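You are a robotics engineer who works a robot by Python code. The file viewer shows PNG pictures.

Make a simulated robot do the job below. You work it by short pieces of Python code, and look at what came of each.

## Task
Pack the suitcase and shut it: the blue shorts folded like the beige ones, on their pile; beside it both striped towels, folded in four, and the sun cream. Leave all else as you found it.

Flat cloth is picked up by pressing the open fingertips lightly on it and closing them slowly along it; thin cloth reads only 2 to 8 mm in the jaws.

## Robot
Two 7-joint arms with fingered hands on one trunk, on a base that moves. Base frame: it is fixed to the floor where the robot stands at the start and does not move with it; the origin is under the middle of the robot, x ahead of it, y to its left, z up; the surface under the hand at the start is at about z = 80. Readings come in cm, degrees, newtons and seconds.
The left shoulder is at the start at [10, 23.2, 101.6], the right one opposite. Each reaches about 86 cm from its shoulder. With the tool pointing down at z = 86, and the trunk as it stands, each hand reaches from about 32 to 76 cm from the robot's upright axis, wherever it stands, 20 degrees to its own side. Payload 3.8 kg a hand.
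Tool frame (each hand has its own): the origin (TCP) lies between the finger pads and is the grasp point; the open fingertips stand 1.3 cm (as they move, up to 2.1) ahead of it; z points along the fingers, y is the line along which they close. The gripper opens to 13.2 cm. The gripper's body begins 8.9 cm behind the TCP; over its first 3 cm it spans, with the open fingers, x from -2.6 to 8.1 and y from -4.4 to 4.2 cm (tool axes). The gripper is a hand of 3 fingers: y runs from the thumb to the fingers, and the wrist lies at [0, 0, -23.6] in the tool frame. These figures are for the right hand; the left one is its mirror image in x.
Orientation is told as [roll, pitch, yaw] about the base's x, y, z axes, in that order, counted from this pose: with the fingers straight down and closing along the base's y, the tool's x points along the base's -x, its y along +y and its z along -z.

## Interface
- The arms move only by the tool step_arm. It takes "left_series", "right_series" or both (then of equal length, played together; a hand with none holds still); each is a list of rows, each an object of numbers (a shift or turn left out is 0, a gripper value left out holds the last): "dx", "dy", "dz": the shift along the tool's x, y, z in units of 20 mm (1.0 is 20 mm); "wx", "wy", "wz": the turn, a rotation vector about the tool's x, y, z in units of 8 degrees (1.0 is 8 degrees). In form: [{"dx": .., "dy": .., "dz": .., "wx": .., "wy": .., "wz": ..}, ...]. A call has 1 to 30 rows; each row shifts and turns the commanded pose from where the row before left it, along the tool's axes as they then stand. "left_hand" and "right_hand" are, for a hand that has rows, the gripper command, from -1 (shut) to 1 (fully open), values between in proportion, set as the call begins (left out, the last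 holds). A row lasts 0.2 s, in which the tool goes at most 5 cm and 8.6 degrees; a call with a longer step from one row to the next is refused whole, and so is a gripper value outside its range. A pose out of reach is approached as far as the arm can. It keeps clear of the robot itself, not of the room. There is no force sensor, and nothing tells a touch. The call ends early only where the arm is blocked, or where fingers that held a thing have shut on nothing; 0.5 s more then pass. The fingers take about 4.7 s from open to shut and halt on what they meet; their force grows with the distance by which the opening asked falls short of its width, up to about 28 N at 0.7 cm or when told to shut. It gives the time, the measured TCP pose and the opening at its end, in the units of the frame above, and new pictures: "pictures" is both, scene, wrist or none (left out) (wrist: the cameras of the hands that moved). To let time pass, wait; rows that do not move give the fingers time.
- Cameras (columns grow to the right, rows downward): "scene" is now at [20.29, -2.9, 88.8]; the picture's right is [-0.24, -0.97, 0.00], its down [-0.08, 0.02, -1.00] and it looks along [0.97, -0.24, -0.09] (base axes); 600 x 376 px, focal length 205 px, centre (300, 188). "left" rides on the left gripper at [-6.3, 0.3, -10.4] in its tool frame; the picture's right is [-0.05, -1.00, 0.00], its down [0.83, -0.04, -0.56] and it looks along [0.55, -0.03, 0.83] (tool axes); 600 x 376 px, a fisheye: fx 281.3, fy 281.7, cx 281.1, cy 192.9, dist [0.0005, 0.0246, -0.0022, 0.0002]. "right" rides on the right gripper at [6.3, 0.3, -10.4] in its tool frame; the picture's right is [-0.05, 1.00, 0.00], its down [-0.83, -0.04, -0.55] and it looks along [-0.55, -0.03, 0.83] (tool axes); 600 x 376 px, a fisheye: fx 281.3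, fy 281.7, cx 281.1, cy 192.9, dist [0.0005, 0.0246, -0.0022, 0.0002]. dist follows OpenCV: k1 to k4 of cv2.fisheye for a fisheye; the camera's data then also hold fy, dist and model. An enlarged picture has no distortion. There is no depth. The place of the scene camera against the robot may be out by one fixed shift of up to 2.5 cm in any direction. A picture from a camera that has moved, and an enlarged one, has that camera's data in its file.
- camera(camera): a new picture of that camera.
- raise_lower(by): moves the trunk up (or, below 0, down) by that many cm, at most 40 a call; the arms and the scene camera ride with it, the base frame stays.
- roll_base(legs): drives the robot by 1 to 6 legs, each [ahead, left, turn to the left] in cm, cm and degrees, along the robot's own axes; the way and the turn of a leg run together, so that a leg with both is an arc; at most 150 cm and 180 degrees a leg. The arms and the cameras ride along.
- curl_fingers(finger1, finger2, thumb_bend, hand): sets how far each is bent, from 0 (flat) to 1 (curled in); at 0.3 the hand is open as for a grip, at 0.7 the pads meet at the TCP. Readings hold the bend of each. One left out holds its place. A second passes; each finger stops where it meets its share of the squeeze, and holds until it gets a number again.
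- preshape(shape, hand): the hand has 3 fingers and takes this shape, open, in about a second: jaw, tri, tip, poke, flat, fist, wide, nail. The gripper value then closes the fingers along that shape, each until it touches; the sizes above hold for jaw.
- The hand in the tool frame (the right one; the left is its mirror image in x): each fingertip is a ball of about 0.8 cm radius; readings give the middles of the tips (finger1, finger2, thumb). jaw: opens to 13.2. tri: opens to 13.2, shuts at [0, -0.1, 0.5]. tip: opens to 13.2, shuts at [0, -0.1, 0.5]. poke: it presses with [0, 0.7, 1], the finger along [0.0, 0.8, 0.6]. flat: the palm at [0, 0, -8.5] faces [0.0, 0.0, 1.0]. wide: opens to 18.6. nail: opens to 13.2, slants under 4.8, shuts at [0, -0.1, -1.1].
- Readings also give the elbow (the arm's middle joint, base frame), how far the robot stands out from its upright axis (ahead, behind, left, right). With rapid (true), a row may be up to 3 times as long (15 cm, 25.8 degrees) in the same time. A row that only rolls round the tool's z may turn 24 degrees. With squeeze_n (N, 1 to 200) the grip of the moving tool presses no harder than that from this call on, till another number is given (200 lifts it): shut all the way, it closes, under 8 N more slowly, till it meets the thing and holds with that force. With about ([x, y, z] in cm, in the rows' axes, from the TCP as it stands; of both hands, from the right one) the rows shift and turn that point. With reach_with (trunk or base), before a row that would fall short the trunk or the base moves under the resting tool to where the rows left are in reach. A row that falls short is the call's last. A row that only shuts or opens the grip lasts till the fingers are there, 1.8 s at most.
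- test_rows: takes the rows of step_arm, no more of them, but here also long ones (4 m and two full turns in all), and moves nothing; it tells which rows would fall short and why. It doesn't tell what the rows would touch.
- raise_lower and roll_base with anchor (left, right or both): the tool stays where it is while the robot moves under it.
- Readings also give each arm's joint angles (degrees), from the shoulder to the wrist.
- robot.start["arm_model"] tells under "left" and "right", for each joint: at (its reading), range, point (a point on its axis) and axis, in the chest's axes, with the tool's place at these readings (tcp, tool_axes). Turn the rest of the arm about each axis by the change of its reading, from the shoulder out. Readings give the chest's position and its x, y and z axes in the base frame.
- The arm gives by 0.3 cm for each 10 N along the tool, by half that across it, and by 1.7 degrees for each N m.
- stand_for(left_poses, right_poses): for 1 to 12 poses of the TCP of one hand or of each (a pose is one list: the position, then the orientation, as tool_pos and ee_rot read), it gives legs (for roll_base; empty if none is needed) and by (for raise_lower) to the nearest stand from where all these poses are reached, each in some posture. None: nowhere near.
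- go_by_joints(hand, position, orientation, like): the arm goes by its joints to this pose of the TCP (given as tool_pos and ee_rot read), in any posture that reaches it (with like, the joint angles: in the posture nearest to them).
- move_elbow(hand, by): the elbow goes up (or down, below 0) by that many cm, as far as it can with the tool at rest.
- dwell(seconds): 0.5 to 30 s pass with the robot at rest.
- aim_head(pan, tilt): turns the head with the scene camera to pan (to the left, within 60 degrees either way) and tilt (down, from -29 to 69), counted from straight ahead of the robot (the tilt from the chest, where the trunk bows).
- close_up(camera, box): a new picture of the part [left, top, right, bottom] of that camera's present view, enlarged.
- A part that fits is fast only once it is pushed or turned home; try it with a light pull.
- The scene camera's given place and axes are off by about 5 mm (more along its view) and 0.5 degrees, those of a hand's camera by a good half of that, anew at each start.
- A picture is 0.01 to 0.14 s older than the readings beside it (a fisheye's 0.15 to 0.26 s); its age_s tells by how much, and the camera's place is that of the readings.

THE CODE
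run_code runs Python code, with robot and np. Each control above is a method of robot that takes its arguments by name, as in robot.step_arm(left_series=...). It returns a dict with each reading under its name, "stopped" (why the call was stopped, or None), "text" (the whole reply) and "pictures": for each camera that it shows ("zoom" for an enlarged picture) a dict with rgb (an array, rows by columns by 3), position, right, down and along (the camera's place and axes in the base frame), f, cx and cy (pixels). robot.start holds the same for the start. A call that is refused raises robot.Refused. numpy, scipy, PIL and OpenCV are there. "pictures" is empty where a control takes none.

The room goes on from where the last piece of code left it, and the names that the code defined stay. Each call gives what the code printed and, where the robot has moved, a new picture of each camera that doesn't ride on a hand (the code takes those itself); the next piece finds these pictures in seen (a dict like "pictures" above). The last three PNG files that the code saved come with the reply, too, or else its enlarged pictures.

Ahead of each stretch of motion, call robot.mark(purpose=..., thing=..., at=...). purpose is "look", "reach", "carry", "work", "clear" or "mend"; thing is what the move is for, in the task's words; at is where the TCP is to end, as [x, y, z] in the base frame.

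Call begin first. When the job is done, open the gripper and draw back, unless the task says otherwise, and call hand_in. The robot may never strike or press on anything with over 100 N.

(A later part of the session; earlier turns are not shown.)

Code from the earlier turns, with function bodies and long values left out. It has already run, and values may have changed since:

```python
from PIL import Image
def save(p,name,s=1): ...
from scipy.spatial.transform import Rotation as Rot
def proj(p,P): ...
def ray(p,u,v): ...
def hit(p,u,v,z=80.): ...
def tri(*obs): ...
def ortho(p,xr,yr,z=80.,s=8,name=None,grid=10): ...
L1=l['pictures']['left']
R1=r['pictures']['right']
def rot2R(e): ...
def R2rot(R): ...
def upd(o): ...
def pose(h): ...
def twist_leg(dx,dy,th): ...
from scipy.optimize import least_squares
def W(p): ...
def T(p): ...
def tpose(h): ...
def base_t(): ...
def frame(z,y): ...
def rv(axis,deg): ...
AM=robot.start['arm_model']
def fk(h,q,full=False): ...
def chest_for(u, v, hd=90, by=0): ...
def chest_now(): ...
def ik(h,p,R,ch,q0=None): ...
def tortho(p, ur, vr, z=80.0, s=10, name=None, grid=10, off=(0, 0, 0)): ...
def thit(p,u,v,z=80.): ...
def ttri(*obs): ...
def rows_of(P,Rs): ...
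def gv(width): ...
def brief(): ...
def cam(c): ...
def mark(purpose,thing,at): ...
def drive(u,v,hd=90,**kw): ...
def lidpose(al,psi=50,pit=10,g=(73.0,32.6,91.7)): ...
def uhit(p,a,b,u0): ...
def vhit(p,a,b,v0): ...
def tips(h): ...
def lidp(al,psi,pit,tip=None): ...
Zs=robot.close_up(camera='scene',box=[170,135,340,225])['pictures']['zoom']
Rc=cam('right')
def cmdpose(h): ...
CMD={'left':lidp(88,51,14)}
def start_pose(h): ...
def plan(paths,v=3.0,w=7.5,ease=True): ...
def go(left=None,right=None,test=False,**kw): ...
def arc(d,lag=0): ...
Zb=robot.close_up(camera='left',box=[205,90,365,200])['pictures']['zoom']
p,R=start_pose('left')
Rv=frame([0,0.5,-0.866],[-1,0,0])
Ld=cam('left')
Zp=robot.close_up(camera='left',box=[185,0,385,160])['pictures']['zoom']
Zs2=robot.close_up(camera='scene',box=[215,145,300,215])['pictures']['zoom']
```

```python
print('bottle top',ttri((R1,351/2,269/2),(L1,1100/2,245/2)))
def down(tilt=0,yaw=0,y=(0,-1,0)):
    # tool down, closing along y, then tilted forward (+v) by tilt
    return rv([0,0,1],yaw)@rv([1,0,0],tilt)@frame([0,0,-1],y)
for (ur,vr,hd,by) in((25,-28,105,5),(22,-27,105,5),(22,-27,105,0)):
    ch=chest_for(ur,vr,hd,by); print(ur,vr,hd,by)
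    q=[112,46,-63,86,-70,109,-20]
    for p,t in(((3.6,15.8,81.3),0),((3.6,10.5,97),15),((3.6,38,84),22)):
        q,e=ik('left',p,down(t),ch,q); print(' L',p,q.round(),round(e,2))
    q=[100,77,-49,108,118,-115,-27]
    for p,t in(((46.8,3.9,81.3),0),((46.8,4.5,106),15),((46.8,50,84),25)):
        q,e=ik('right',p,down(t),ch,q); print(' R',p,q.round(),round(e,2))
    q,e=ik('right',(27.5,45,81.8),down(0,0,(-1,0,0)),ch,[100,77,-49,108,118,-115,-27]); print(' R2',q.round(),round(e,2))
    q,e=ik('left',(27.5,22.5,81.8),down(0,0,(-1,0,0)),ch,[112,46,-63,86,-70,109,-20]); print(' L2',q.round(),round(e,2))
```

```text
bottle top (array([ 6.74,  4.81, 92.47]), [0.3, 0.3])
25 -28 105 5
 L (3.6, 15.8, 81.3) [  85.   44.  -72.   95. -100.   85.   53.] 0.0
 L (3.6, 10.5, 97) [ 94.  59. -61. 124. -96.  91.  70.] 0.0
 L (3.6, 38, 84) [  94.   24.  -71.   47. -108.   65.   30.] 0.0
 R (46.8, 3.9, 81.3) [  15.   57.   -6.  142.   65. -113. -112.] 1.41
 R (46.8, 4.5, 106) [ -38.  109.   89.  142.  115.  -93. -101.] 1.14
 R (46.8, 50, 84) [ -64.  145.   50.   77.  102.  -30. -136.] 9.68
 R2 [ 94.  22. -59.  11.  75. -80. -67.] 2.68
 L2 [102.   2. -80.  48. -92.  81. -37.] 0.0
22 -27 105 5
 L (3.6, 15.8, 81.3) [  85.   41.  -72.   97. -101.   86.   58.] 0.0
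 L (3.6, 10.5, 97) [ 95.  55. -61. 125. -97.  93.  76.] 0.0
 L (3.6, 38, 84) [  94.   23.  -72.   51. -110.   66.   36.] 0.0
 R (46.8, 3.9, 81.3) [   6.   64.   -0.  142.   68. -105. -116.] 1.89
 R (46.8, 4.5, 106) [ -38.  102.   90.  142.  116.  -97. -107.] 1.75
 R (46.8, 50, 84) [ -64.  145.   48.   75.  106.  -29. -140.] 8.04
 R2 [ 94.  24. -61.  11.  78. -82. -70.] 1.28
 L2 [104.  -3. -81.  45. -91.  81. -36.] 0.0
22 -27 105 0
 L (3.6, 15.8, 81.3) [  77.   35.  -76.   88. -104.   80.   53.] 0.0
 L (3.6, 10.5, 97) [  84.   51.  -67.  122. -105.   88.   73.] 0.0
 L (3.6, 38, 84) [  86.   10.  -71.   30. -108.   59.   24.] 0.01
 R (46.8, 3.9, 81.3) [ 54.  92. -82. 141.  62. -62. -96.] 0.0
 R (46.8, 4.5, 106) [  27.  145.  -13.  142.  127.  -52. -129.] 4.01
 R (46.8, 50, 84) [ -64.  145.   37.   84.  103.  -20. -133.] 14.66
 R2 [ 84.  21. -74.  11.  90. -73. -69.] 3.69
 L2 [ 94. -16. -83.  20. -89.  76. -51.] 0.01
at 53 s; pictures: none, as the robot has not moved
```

```python
QN={'left':[100,46,-63,86,-80,95,0],'right':[100,55,-63,90,85,-95,-60]}
def ikm(h,p,R,ch,q0=None,mg=8):
    cp,cR=ch; pc=cR.T@(np.array(p)-cp); Rc=cR.T@R
    rg=np.array(AM[h]['range'])+[mg,-mg]; rg[3,0]=22
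    qn=np.array(QN[h],float); q0=np.clip(qn if q0 is None else q0,rg[:,0]+.1,rg[:,1]-.1)
    def f(q):
        a,B=fk(h,q); return np.r_[a-pc,Rot.from_matrix(B@Rc.T).as_rotvec()*30,(q-qn)[:3]*0.002]
    s=least_squares(f,q0,bounds=(rg[:,0],rg[:,1]),max_nfev=30)
    return s.x,np.linalg.norm(s.fun[:6])
for (ur,vr,hd,by) in((22,-28,90,5),(18,-28,90,5),(18,-28,95,5),(14,-28,95,5),(18,-28,95,9),(14,-27,90,9)):
    ch=chest_for(ur,vr,hd,by); print(ur,vr,hd,by)
    for h,p,t in(('left',(3.6,15.8,81.3),0),('left',(3.6,10.5,97),15),('left',(3.6,38,84),20),('right',(46.8,3.9,81.3),0),('right',(46.8,4.5,106),0),('right',(46.8,50,84),38)):
        q,e=ikm(h,p,down(t),ch); print('  ',h[0],p,q.round(),round(e,2))
```

```text
22 -28 90 5
   l (3.6, 15.8, 81.3) [ 82.  61. -74. 110. -99.  80.  67.] 0.0
   l (3.6, 10.5, 97) [ 84.  71. -50. 136. -95.  96.  83.] 0.0
   l (3.6, 38, 84) [  87.   46.  -70.   71. -110.   70.   46.] 0.0
   r (46.8, 3.9, 81.3) [  63.   79.  -62.  136.   75.  -81. -107.] 0.01
   r (46.8, 4.5, 106) [ 101.   89.  -55.  130.  118.  -99. -112.] 0.0
   r (46.8, 50, 84) [  87.   39.  -73.   43.   68.  -45. -149.] 0.0
18 -28 90 5
   l (3.6, 15.8, 81.3) [  83.   55.  -74.  108. -100.   82.   71.] 0.0
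   l (3.6, 10.5, 97) [ 94.  66. -61. 134. -94.  93.  90.] 0.0
   l (3.6, 38, 84) [  88.   41.  -70.   69. -112.   71.   49.] 0.0
   r (46.8, 3.9, 81.3) [  76.   89.  -81.  135.   78.  -68. -113.] 0.0
   r (46.8, 4.5, 106) [ 100.   97.  -58.  129.  118.  -98. -121.] 0.0
   r (46.8, 50, 84) [  85.   42.  -69.   42.   70.  -45. -155.] 0.0
18 -28 95 5
   l (3.6, 15.8, 81.3) [  85.   48.  -74.  103. -100.   83.   68.] 0.0
   l (3.6, 10.5, 97) [ 96.  59. -62. 130. -96.  94.  86.] 0.0
   l (3.6, 38, 84) [  92.   33.  -73.   60. -110.   69.   45.] 0.0
   r (46.8, 3.9, 81.3) [  18.   63.   -7.  136.   67. -107. -124.] 0.38
   r (46.8, 4.5, 106) [ 101.  106.  -60.  133.  120.  -96. -121.] 0.0
   r (46.8, 50, 84) [  82.   53.  -71.   53.   68.  -45. -147.] 0.0
14 -28 95 5
   l (3.6, 15.8, 81.3) [  86.   42.  -74.  100. -101.   85.   71.] 0.0
   l (3.6, 10.5, 97) [ 98.  51. -63. 127. -97.  96.  91.] 0.0
   l (3.6, 38, 84) [  95.   28.  -76.   57. -108.   69.   47.] 0.0
   r (46.8, 3.9, 81.3) [  37.  100.  -45.  136.   80.  -67. -122.] 0.02
   r (46.8, 4.5, 106) [ 101.  113.  -63.  131.  119.  -96. -131.] 0.0
   r (46.8, 50, 84) [  81.   55.  -71.   51.   74.  -42. -154.] 0.0
18 -28 95 9
   l (3.6, 15.8, 81.3) [ 91.  52. -68. 109. -97.  89.  71.] 0.0
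   l (3.6, 10.5, 97) [103.  60. -54. 131. -89. 100.  88.] 0.0
   l (3.6, 38, 84) [  97.   38.  -66.   69. -112.   77.   47.] 0.0
   r (46.8, 3.9, 81.3) [  25.   70.   -2.  136.   79. -107. -122.] 2.34
   r (46.8, 4.5, 106) [ 109.  108.  -53.  131.  126. -104. -120.] 0.0
   r (46.8, 50, 84) [  88.   60.  -68.   64.   66.  -50. -143.] 0.0
14 -27 90 9
   l (3.6, 15.8, 81.3) [ 90.  53. -69. 113. -97.  89.  80.] 0.0
   l (3.6, 10.5, 97) [104.  58. -54. 134. -88. 102.  99.] 0.0
   l (3.6, 38, 84) [  96.   42.  -68.   77. -112.   78.   56.] 0.0
   r (46.8, 3.9, 81.3) [  23.   71.   -0.  136.   78. -106. -128.] 0.77
   r (46.8, 4.5, 106) [ 108.  108.  -54.  127.  124. -104. -128.] 0.0
   r (46.8, 50, 84) [  90.   56.  -69.   58.   71.  -48. -152.] 0.0
at 53 s; pictures: none, as the robot has not moved
```

```python
mark('reach','blue shorts',(3.6,15.8,81.3))
drive(22,-28.4,90)
o=upd(robot.raise_lower(by=-5)); CMD.clear()
o=upd(robot.aim_head(pan=0,tilt=25)); S6=o['pictures']['scene']; save(S6,'s.png',2)
brief()
wl=[((3.6,19,100),down(5)),((3.6,16.3,88),down())]; wr=[((47.5,3,100),down(0,-15)),((46.8,4,88),down())]
r=go(left=wl,right=wr,test=True)
```

```text
drive: [ 22.7 -28.6  90. ] None head pan, tilt: [0.1, 28.0]
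left [  0.82  26.01 113.29] z [-0.    0.49 -0.87] y [-1.    0.01  0.  ] w 8.87 q [107, 73, -51, 108, -96, 97, -31] elb [-23.   1. 122.]
right [ 52.38  -5.04 110.98] z [ 0.01  0.   -1.  ] y [-1.   -0.01 -0.01] w 13.19 q [79, 118, -17, 138, 138, -100, -33] elb [ 75. -22. 127.]
t 63.6 base [ 22.8 -28.6  90. ] chest z 113.39 stopped: None
18 rows; every row is in reach
left fingertips at the last pose, as now bent (base frame): [[40.0, -35.9, 87.3], [42.4, -36.0, 87.4], [42.1, -25.3, 87.5]]
right fingertips at the last pose, as now bent (base frame): [[84.3, -53.9, 87.5], [81.9, -53.7, 87.5], [84.3, -38.9, 87.6]]
at 64 s; pictures: scene, s.png
```

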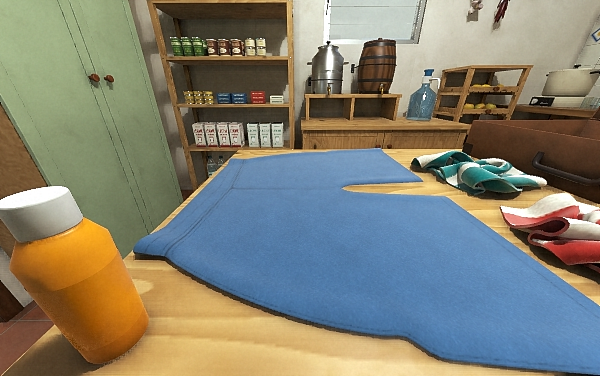

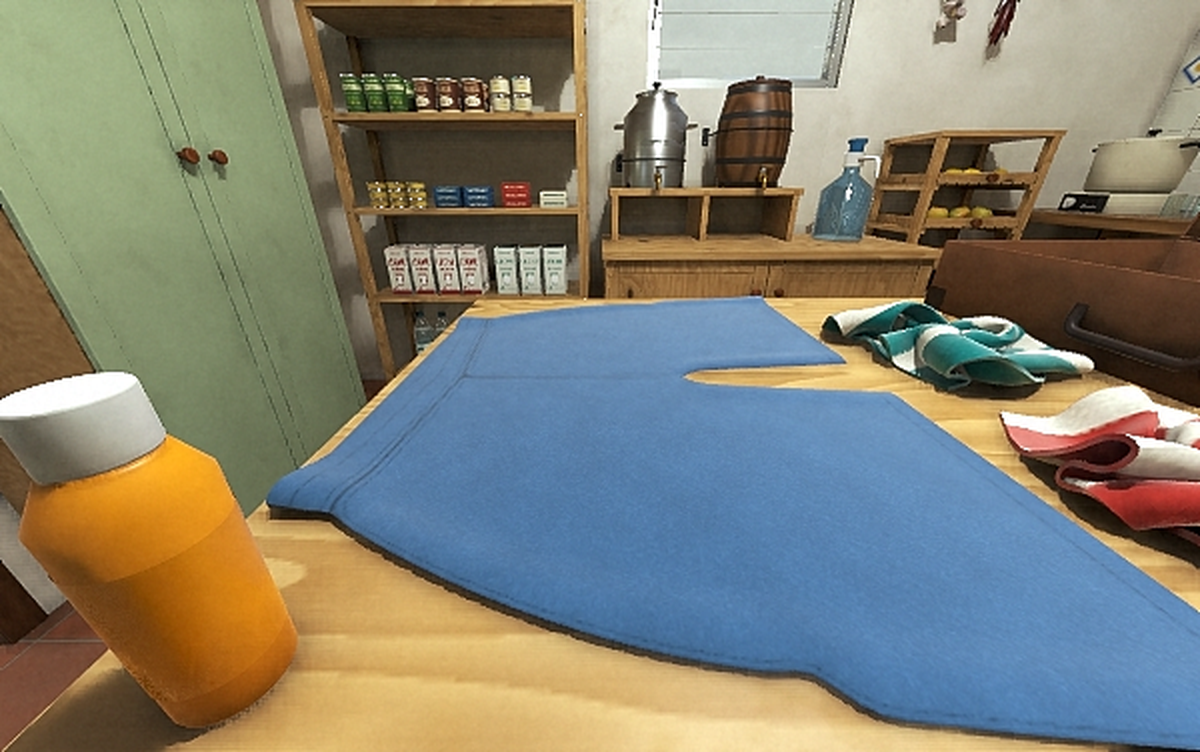

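```python
go(left=wl,right=wr,lg=gv(4.5),rg=gv(4.5))
Le=cam('left'); Re=cam('right'); save(Le,'l.png',1.6); save(Re,'r.png',1.6)
a=tortho(Le,(-5,25),(0,30),z=80.5,s=20,grid=5); b=tortho(Re,(30,60),(-8,22),z=80.5,s=20,grid=5)
Image.fromarray(np.hstack([a,b])).save('o.png')
print(T(tips('left')).round(2),T(tips('right')).round(2))
```

```text
left [ 3.55 16.26 87.96] z [-0.01 -0.   -1.  ] y [-0. -1.  0.] w 4.45 q [90, 67, -69, 115, -92, 86, 68] elb [-23.   2. 114.]
right [46.75  4.05 87.99] z [-0. -0. -1.] y [ 0.01 -1.    0.  ] w 4.32 q [58, 77, -37, 140, 85, -96, -106] elb [ 74.  -7. 109.]
t 67.6 base [ 22.8 -28.6  90. ] chest z 113.39 stopped: None
[[ 2.38 13.29 87.44]
 [ 4.7  13.12 87.45]
 [ 3.52 19.46 87.62]] [[47.99  1.11 87.53]
 [45.56  1.04 87.48]
 [46.74  7.14 87.62]]
at 68 s; pictures: scene, l.png, r.png, o.png
```

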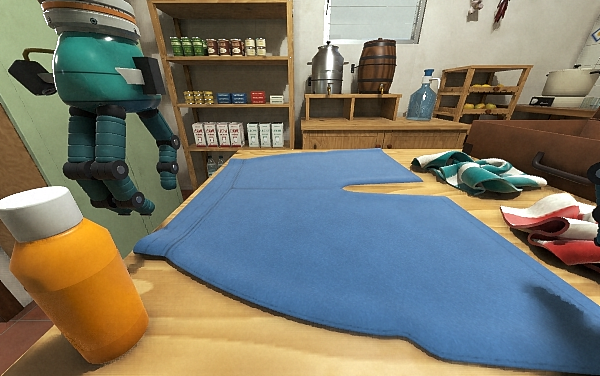

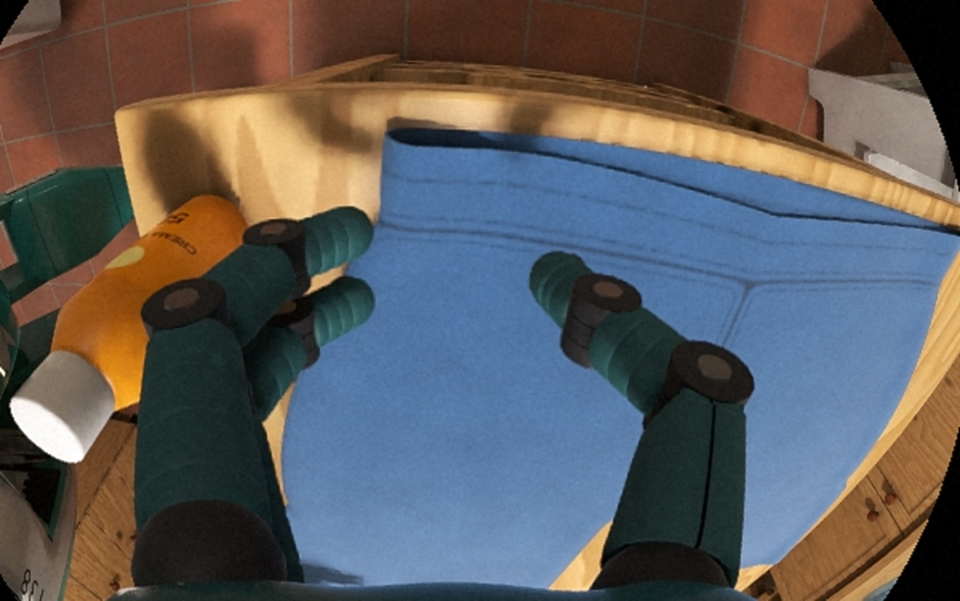

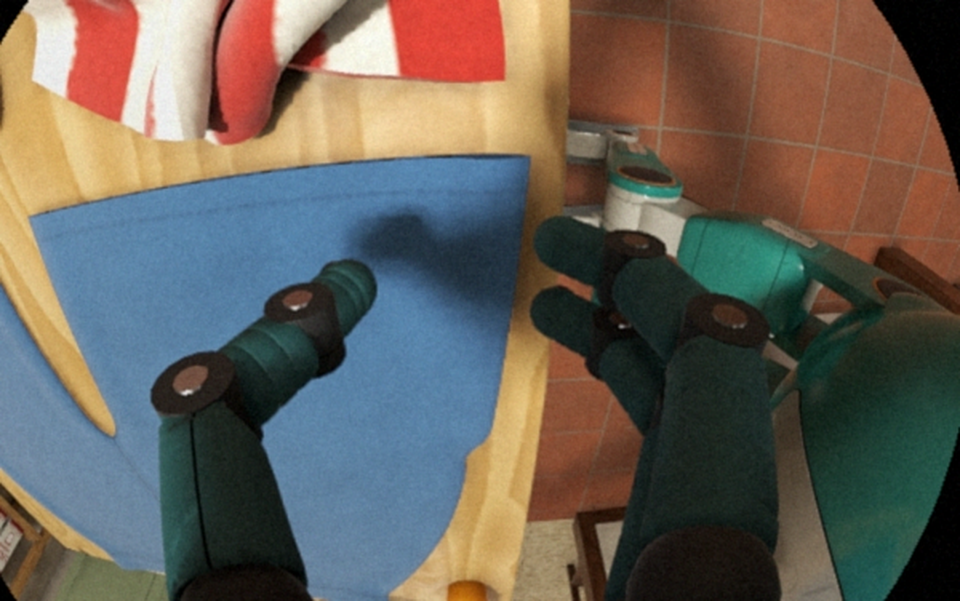

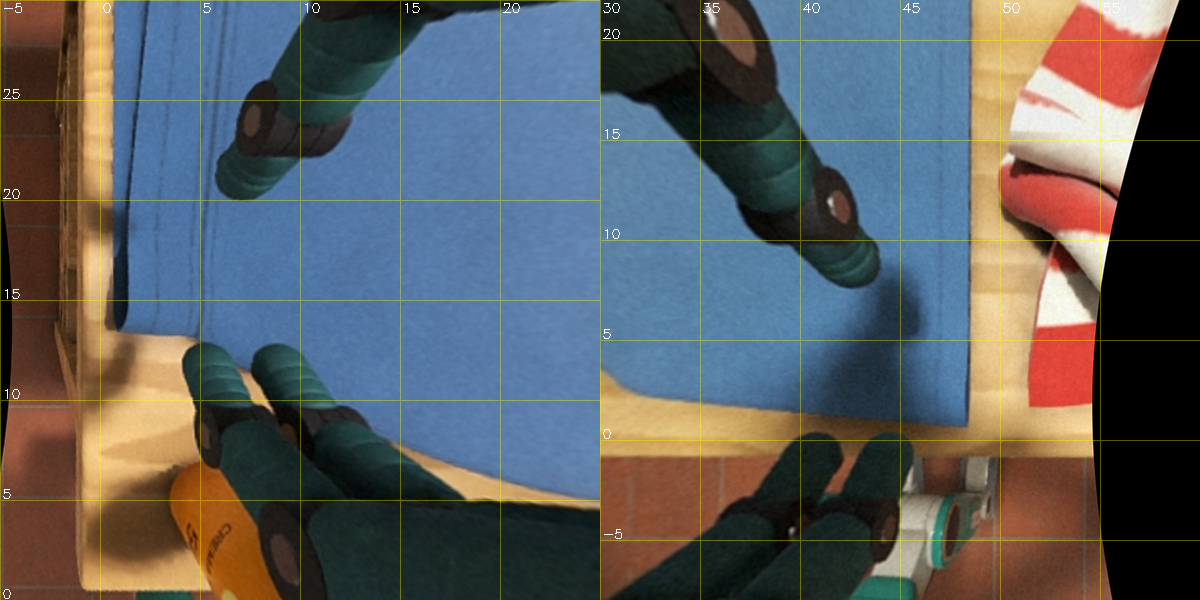

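```python
go(left=[((3.0,15.5,84),down()),((3.0,15.5,81.3),down())],right=[((46,2.9,84),down()),((46,2.9,81.3),down())],v=[2,1])
print(T(tips('left')).round(2),T(tips('right')).round(2))
def zo(c,box=(180,90,380,215)): return robot.close_up(camera=c,box=list(box))['pictures']['zoom']
def both(name='z.png'):
    Image.fromarray(np.hstack([zo('left')['rgb'],zo('right')['rgb']])).save(name)
both()
save(zo('scene',(100,170,220,280)),'s.png',1.5)
```

```text
left [ 3.   15.53 81.57] z [-0.01  0.01 -1.  ] y [-0.   -1.   -0.01] w 4.46 q [84, 65, -72, 114, -100, 80, 68] elb [-23.   2. 111.]
right [45.9   2.99 81.6 ] z [-0.    0.01 -1.  ] y [ 0.   -1.   -0.01] w 4.39 q [52, 73, -44, 140, 72, -92, -105] elb [ 74.  -8. 105.]
t 69.2 base [ 22.8 -28.6  90. ] chest z 113.42 stopped: None
[[ 1.83 12.56 81.03]
 [ 4.15 12.4  81.03]
 [ 2.97 18.62 81.16]] [[ 4.713e+01  5.000e-02  8.111e+01]
 [ 4.470e+01 -2.000e-02  8.107e+01]
 [ 4.590e+01  6.080e+00  8.126e+01]]
at 69 s; pictures: scene, z.png, s.png
```

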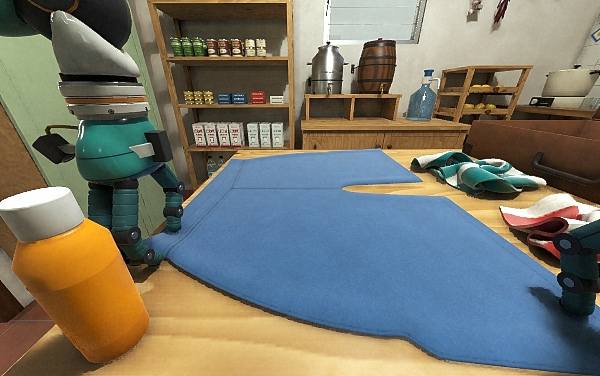

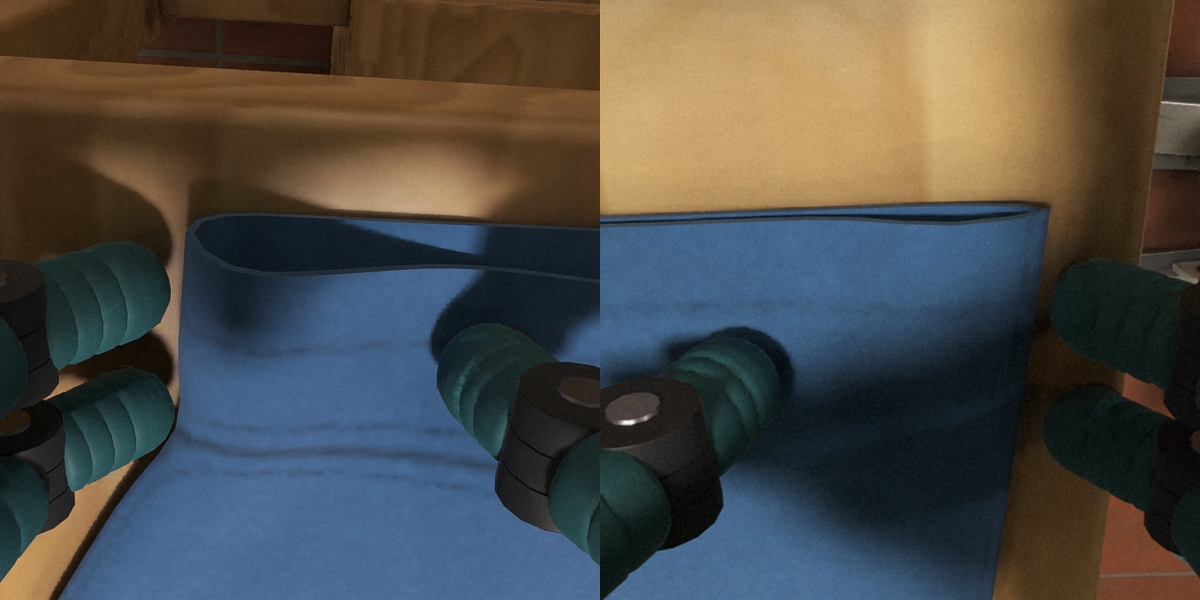

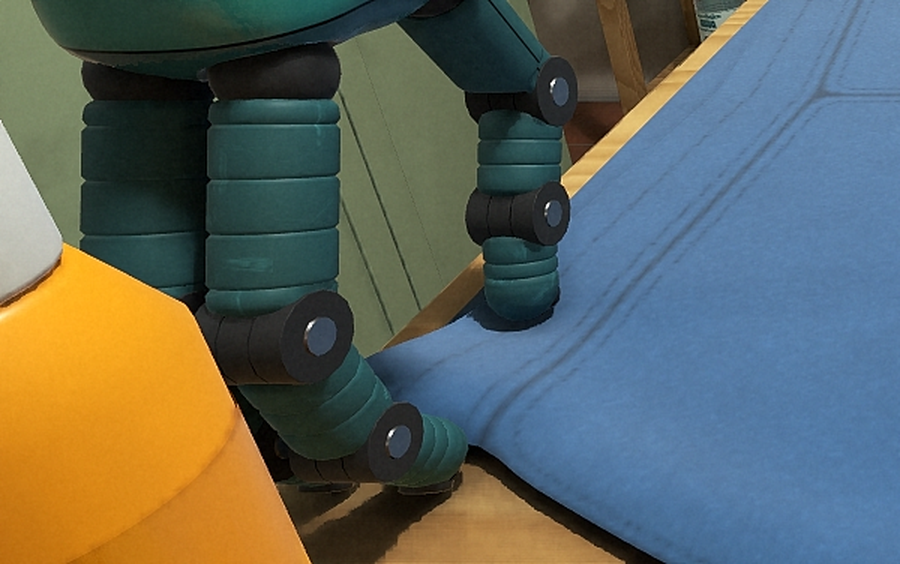

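```python
def shut(left=False,right=False,n=1,**kw):
    a={}
    if left: a.update(left_series=[{}]*n,left_hand=-1)
    if right: a.update(right_series=[{}]*n,right_hand=-1)
    o=upd(robot.step_arm(**a,**kw)); return o
shut(True,True); brief()
both(); save(zo('scene',(100,170,220,280)),'s.png',1.5)
```

```text
left [ 3.03 15.53 81.45] z [-0.01  0.   -1.  ] y [-0.01 -1.   -0.  ] w 0.94 q [84, 65, -72, 114, -100, 80, 68] elb [-23.   2. 111.]
right [45.87  3.   81.48] z [-0.    0.01 -1.  ] y [ 0.   -1.   -0.01] w 0.9 q [52, 73, -44, 140, 72, -92, -105] elb [ 74.  -8. 105.]
t 72.1 base [ 22.8 -28.6  90. ] chest z 113.39 stopped: None
at 72 s; pictures: scene, z.png, s.png
```

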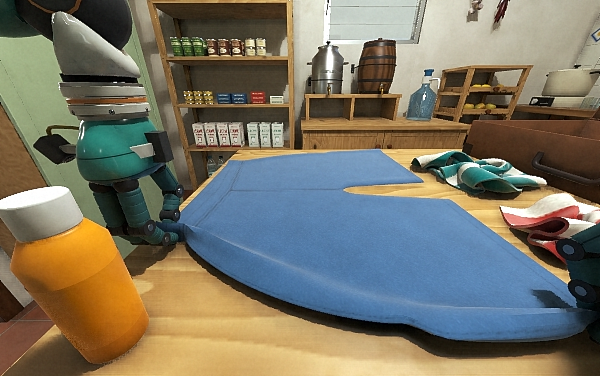

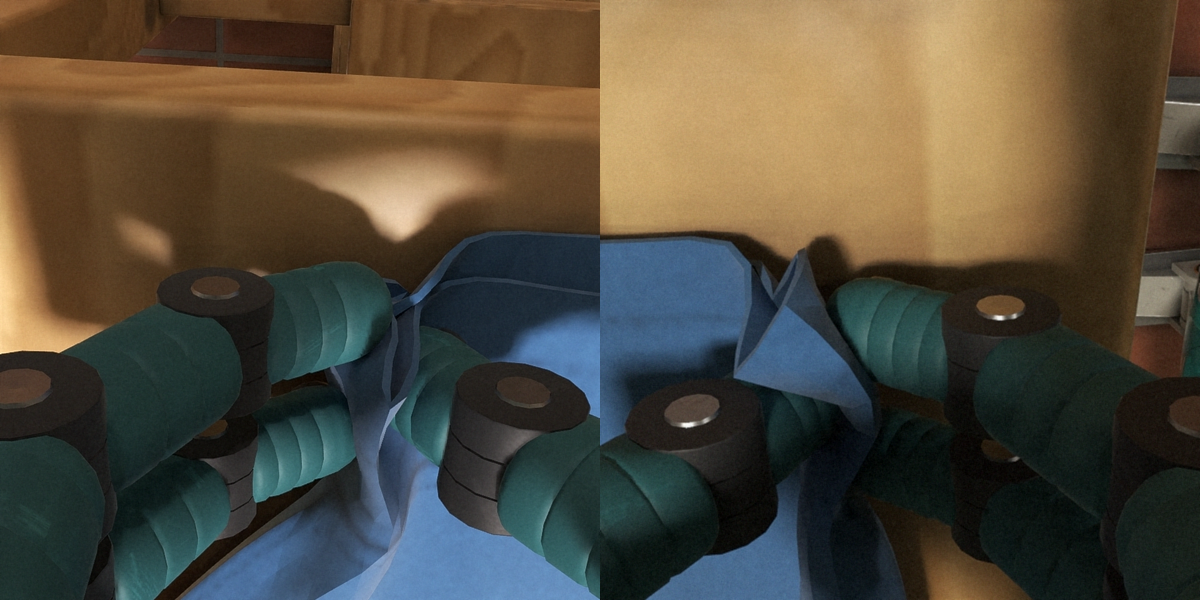

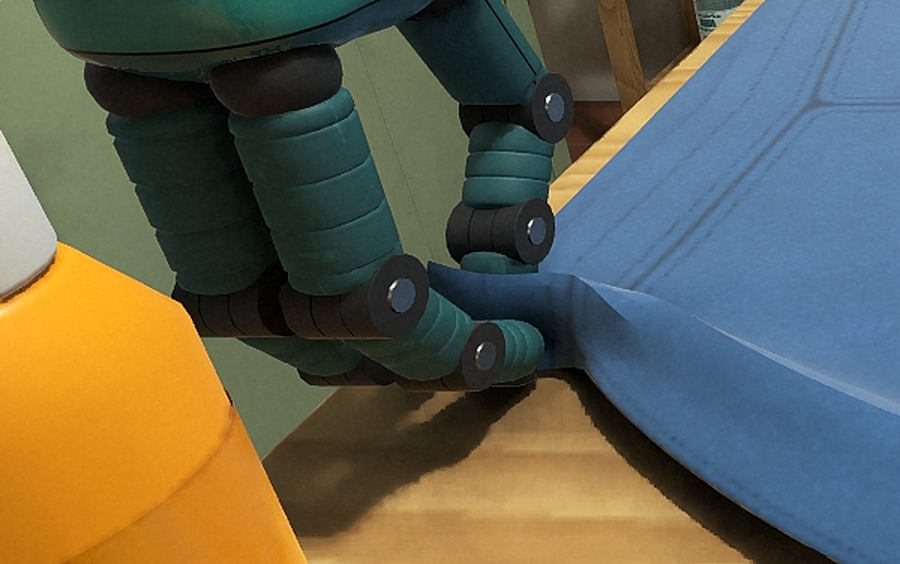

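```python
mark('work','blue shorts',(3,37,84))
go(left=[((3,16.5,88),down()),((3,14.5,93.5),down()),((3,11.8,96),down())],right=[((46,5,92),down()),((46,5,101),down()),((45.9,5,105),down())],v=2.0)
Le=cam('left'); Re=cam('right'); save(Le,'l.png',1.6); save(Re,'r.png',1.6)
a=tortho(Le,(-5,60),(0,68),z=80.5,s=10,grid=5); b=tortho(Re,(-5,60),(0,68),z=80.5,s=10,grid=5)
Image.fromarray(np.hstack([a,b])).save('o.png')
```

```text
left [ 2.96 11.74 95.96] z [-0. -0. -1.] y [-0. -1.  0.] w 0.67 q [96, 74, -64, 124, -81, 92, 73] elb [-25.   0. 118.]
right [ 45.86   4.99 105.11] z [-0.01 -0.   -1.  ] y [ 0. -1.  0.] w 0.83 q [91, 83, -38, 132, 116, -105, -104] elb [ 73.  -5. 120.]
t 75.4 base [ 22.8 -28.6  90. ] chest z 113.49 stopped: None
at 76 s; pictures: scene, l.png, r.png, o.png
```

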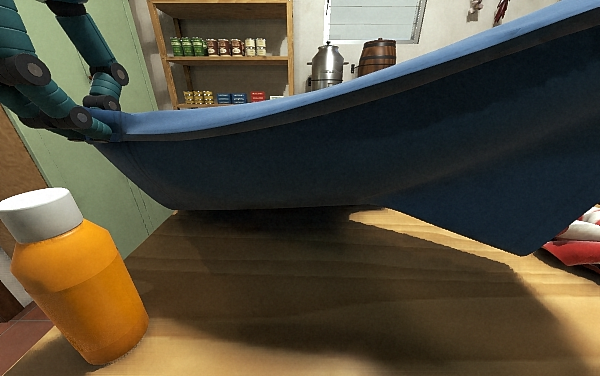

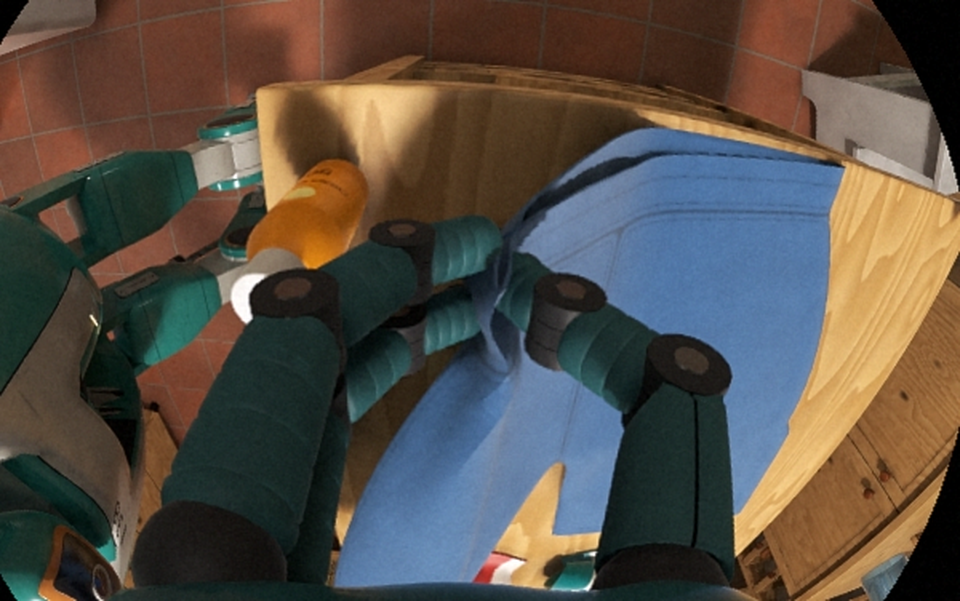

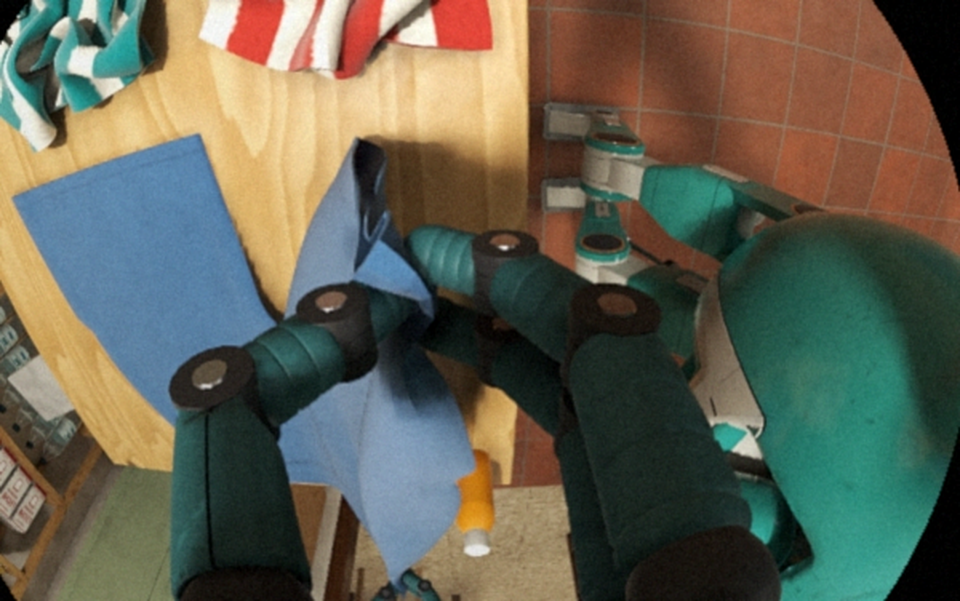

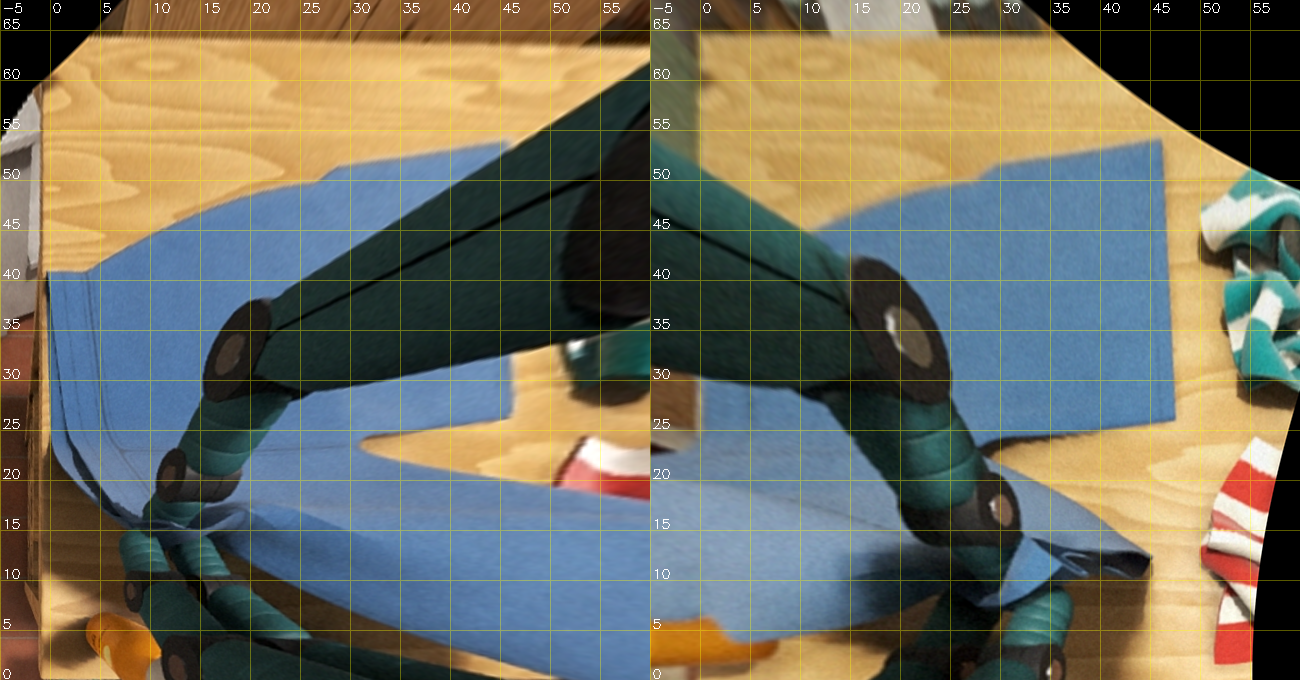

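```python
wl=[((2.8,9.2,97.5),down()),((2.5,14,97.3),down()),((2.2,21,95.5),down(3)),((2.0,27,91.5),down(6)),((1.9,31.5,87),down(8))]
wr=[((45.6,2.7,107),down()),((45.2,11.5,108),down(6)),((44.8,24,106),down(14)),((44.4,35,99),down(22)),((44.1,43,90),down(28))]
r=go(left=wl,right=wr,test=True)
if 'every row is in reach' in r['text']:
    go(left=wl,right=wr,v=2.2)
    Le=cam('left'); Re=cam('right'); save(Le,'l.png',1.6); save(Re,'r.png',1.6)
    a=tortho(Le,(-8,57),(0,68),z=80.5,s=10,grid=5); b=tortho(Re,(-8,57),(0,68),z=80.5,s=10,grid=5)
    Image.fromarray(np.hstack([a,b])).save('o.png')
```

```text
18 rows; every row is in reach
left fingertips at the last pose, as now bent (base frame): [[40.0, -14.8, 86.8], [42.4, -15.0, 86.7], [41.3, -13.6, 87.0]]
right fingertips at the last pose, as now bent (base frame): [[85.3, -6.8, 90.2], [82.9, -6.6, 90.3], [84.2, -5.5, 90.8]]
left [ 1.84 31.53 86.91] z [-0.    0.14 -0.99] y [ 0.   -0.99 -0.14] w 0.65 q [92, 56, -69, 83, -99, 82, 48] elb [-18.   6. 112.]
right [43.9  43.02 90.08] z [-0.01  0.47 -0.88] y [-0.   -0.88 -0.47] w 0.83 q [90, 50, -61, 71, 64, -70, -138] elb [ 60.   7. 110.]
t 83.0 base [ 22.8 -28.6  90. ] chest z 113.29 stopped: None
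at 83 s; pictures: scene, l.png, r.png, o.png
```

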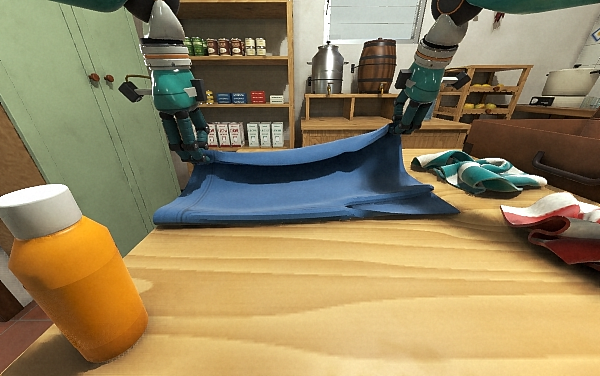

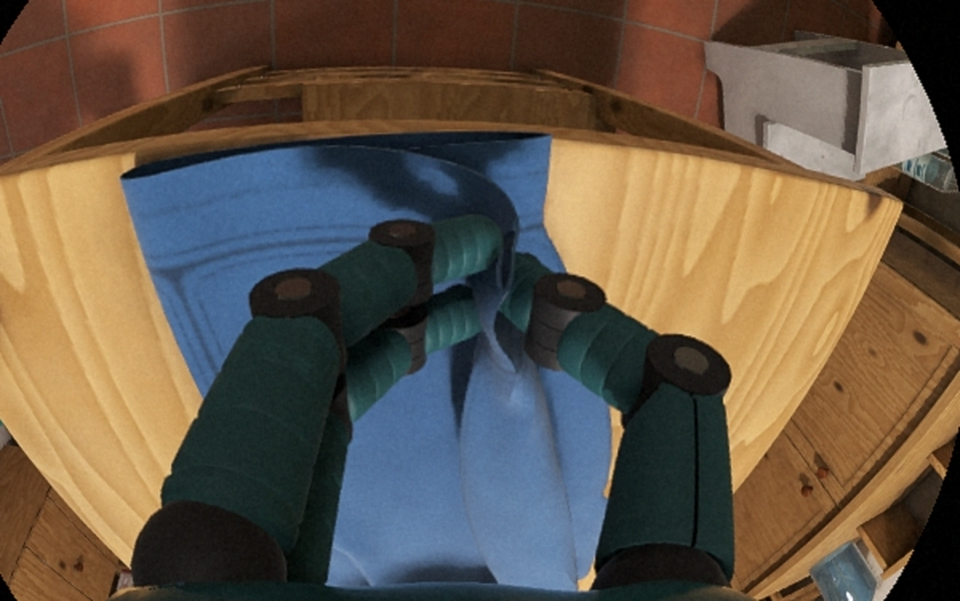

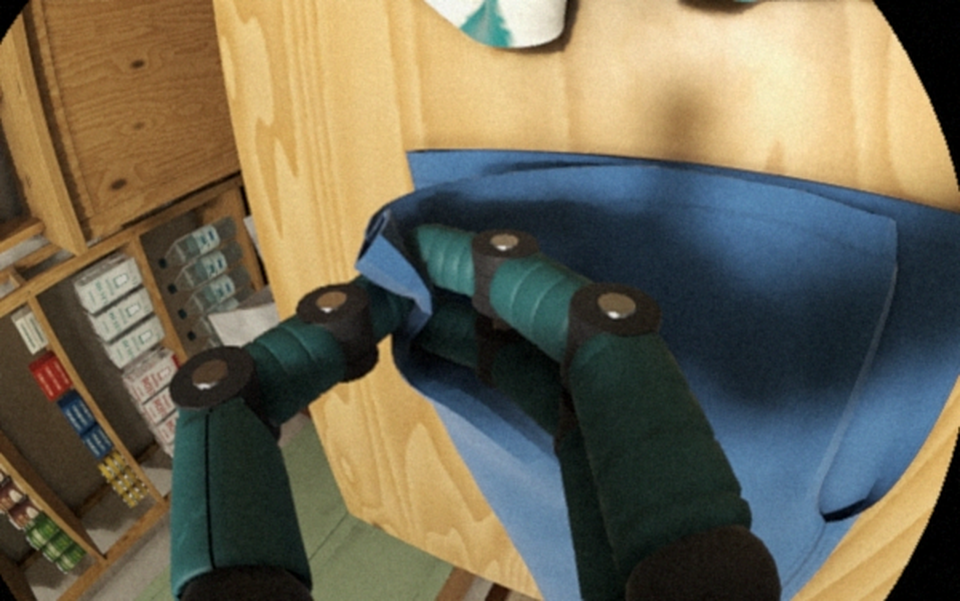

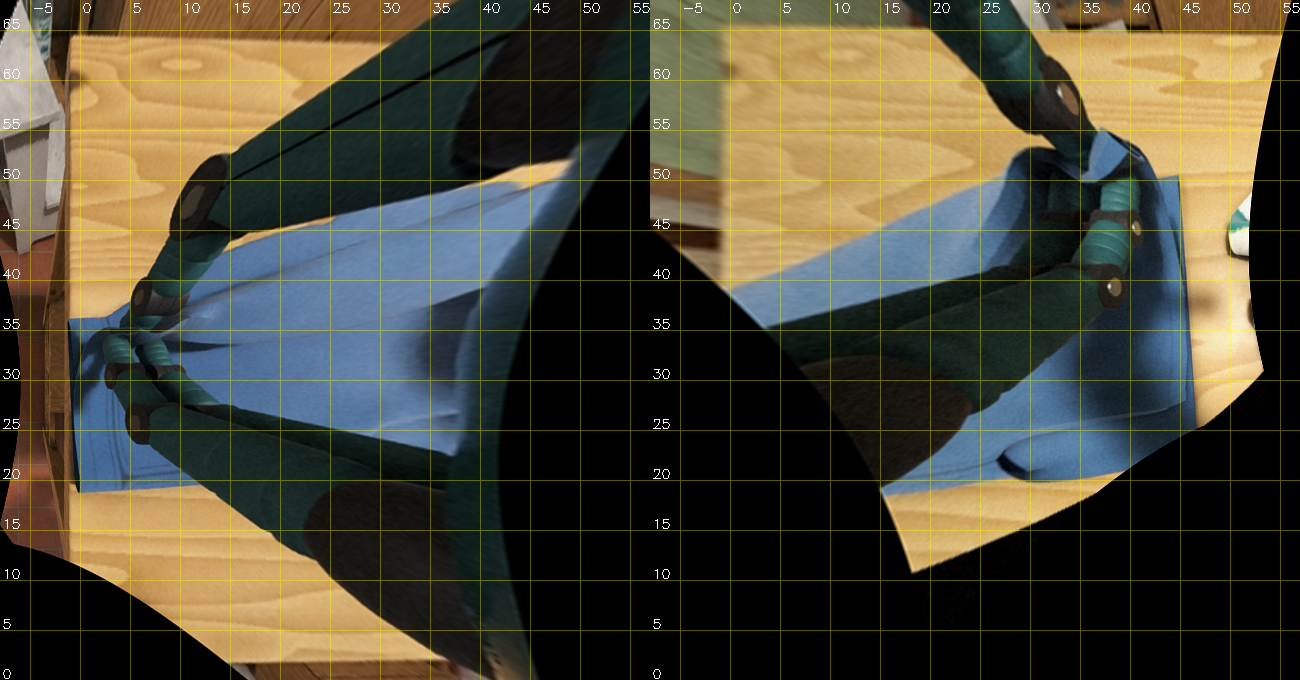

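```python
mark('mend','blue shorts',(1.5,33,84))
wl=[((1.8,25,93),down(4)),((1.8,18.5,97),down()),((1.7,19.5,94.5),down()),((1.6,23,91),down(2))]
wr=[((44.3,33,100),down(20)),((44.6,22,107),down(10)),((44.5,24,103),down(12)),((44.3,31,96.5),down(18))]
go(left=wl,right=wr,v=2.2)
def views(ur=(-8,57),vr=(0,68),z=80.6,s=10,raw=True):
    global Le,Re
    Le=cam('left'); Re=cam('right')
    if raw: save(Le,'l.png',1.6); save(Re,'r.png',1.6)
    a=tortho(Le,ur,vr,z=z,s=s,grid=5); b=tortho(Re,ur,vr,z=z,s=s,grid=5)
    Image.fromarray(np.hstack([a,b])).save('o.png')
views()
```

```text
left [ 1.56 23.05 90.94] z [-0.    0.03 -1.  ] y [ 0.   -1.   -0.03] w 0.65 q [93, 65, -67, 101, -91, 89, 57] elb [-22.   3. 115.]
right [44.21 31.06 96.57] z [-0.    0.31 -0.95] y [ 0.   -0.95 -0.31] w 0.83 q [93, 64, -58, 96, 77, -87, -128] elb [ 66.   4. 115.]
t 87.7 base [ 22.8 -28.6  90. ] chest z 113.39 stopped: None
at 88 s; pictures: scene, l.png, r.png, o.png
```

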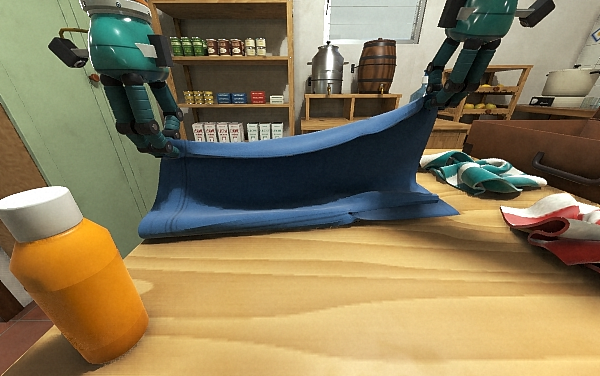

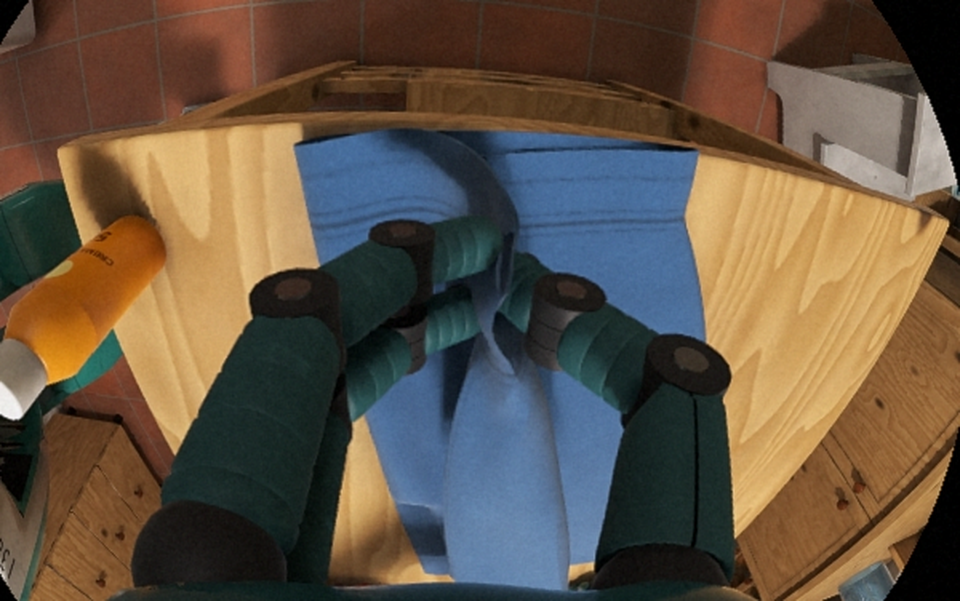

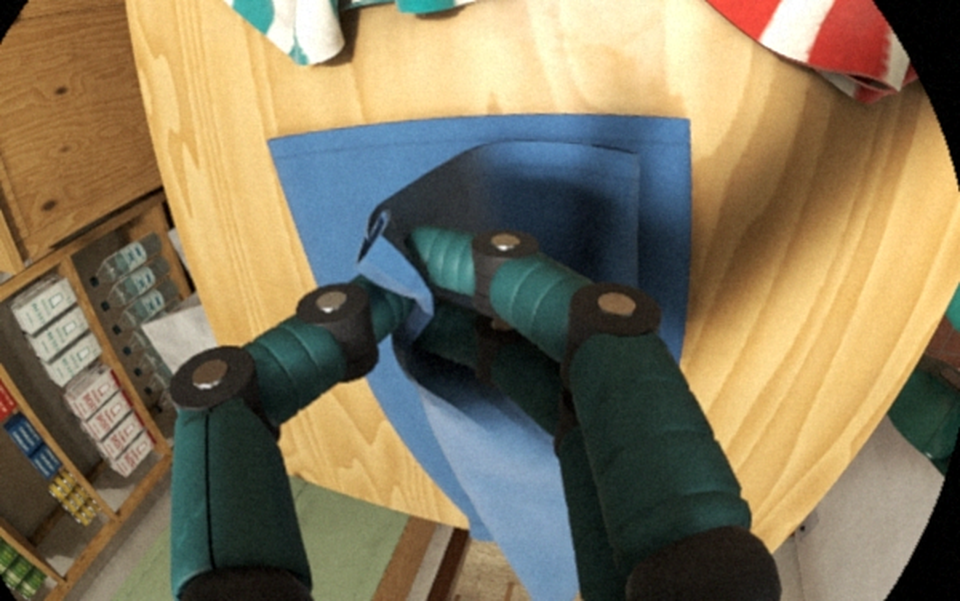

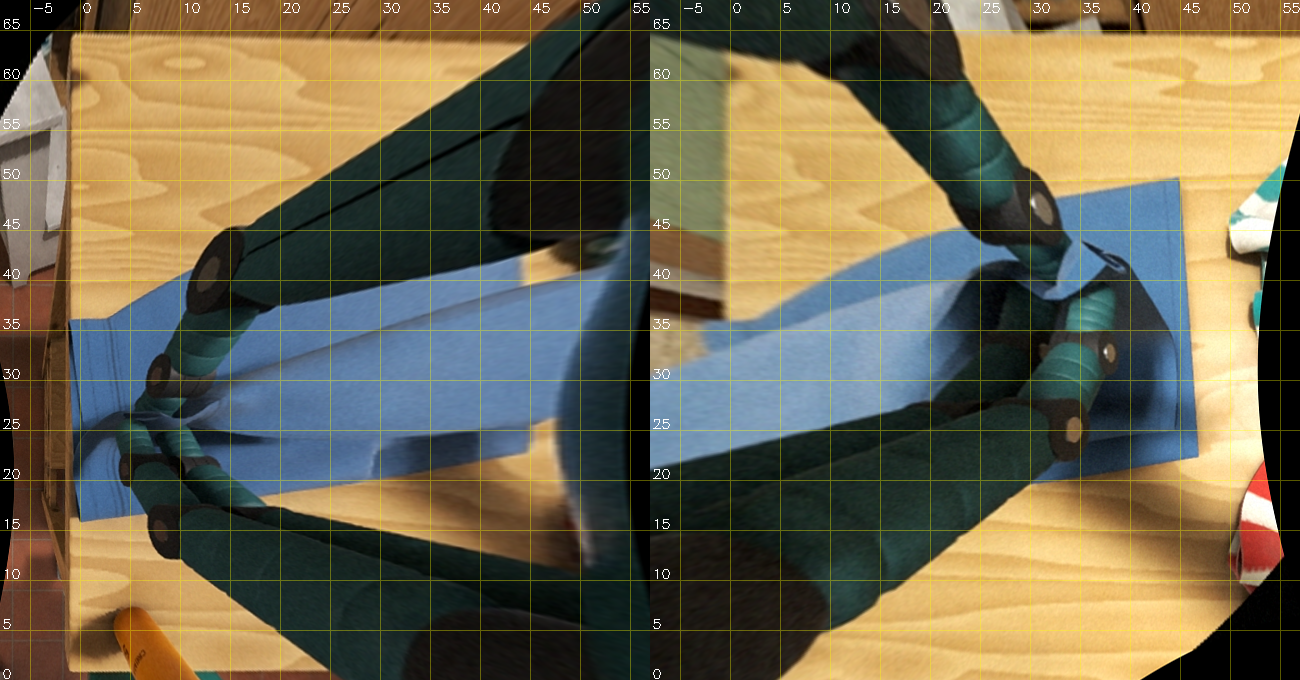

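```python
wl=[((1.8,19.5,94.5),down()),((2,17.3,95.8),down()),((2,18.5,94.3),down()),((1.7,23,90.7),down(2)),((1.4,28.5,86.5),down(5))]
wr=[((44.6,24,103.5),down(14)),((44.9,18.3,106.2),down(10)),((44.9,19.5,102),down(12)),((44.3,28.5,95),down(18)),((43.4,38,87.5),down(25))]
go(left=wl,right=wr,v=2.2)
views()
```

```text
left [ 1.42 28.49 86.37] z [-0.01  0.09 -1.  ] y [ 0.   -1.   -0.09] w 0.65 q [91, 59, -70, 89, -97, 83, 50] elb [-19.   5. 112.]
right [43.18 38.08 87.55] z [-0.01  0.42 -0.91] y [ 0.   -0.91 -0.42] w 0.83 q [86, 54, -61, 83, 64, -73, -131] elb [ 63.   5. 109.]
t 93.1 base [ 22.8 -28.6  90. ] chest z 113.32 stopped: None
at 93 s; pictures: scene, l.png, r.png, o.png
```

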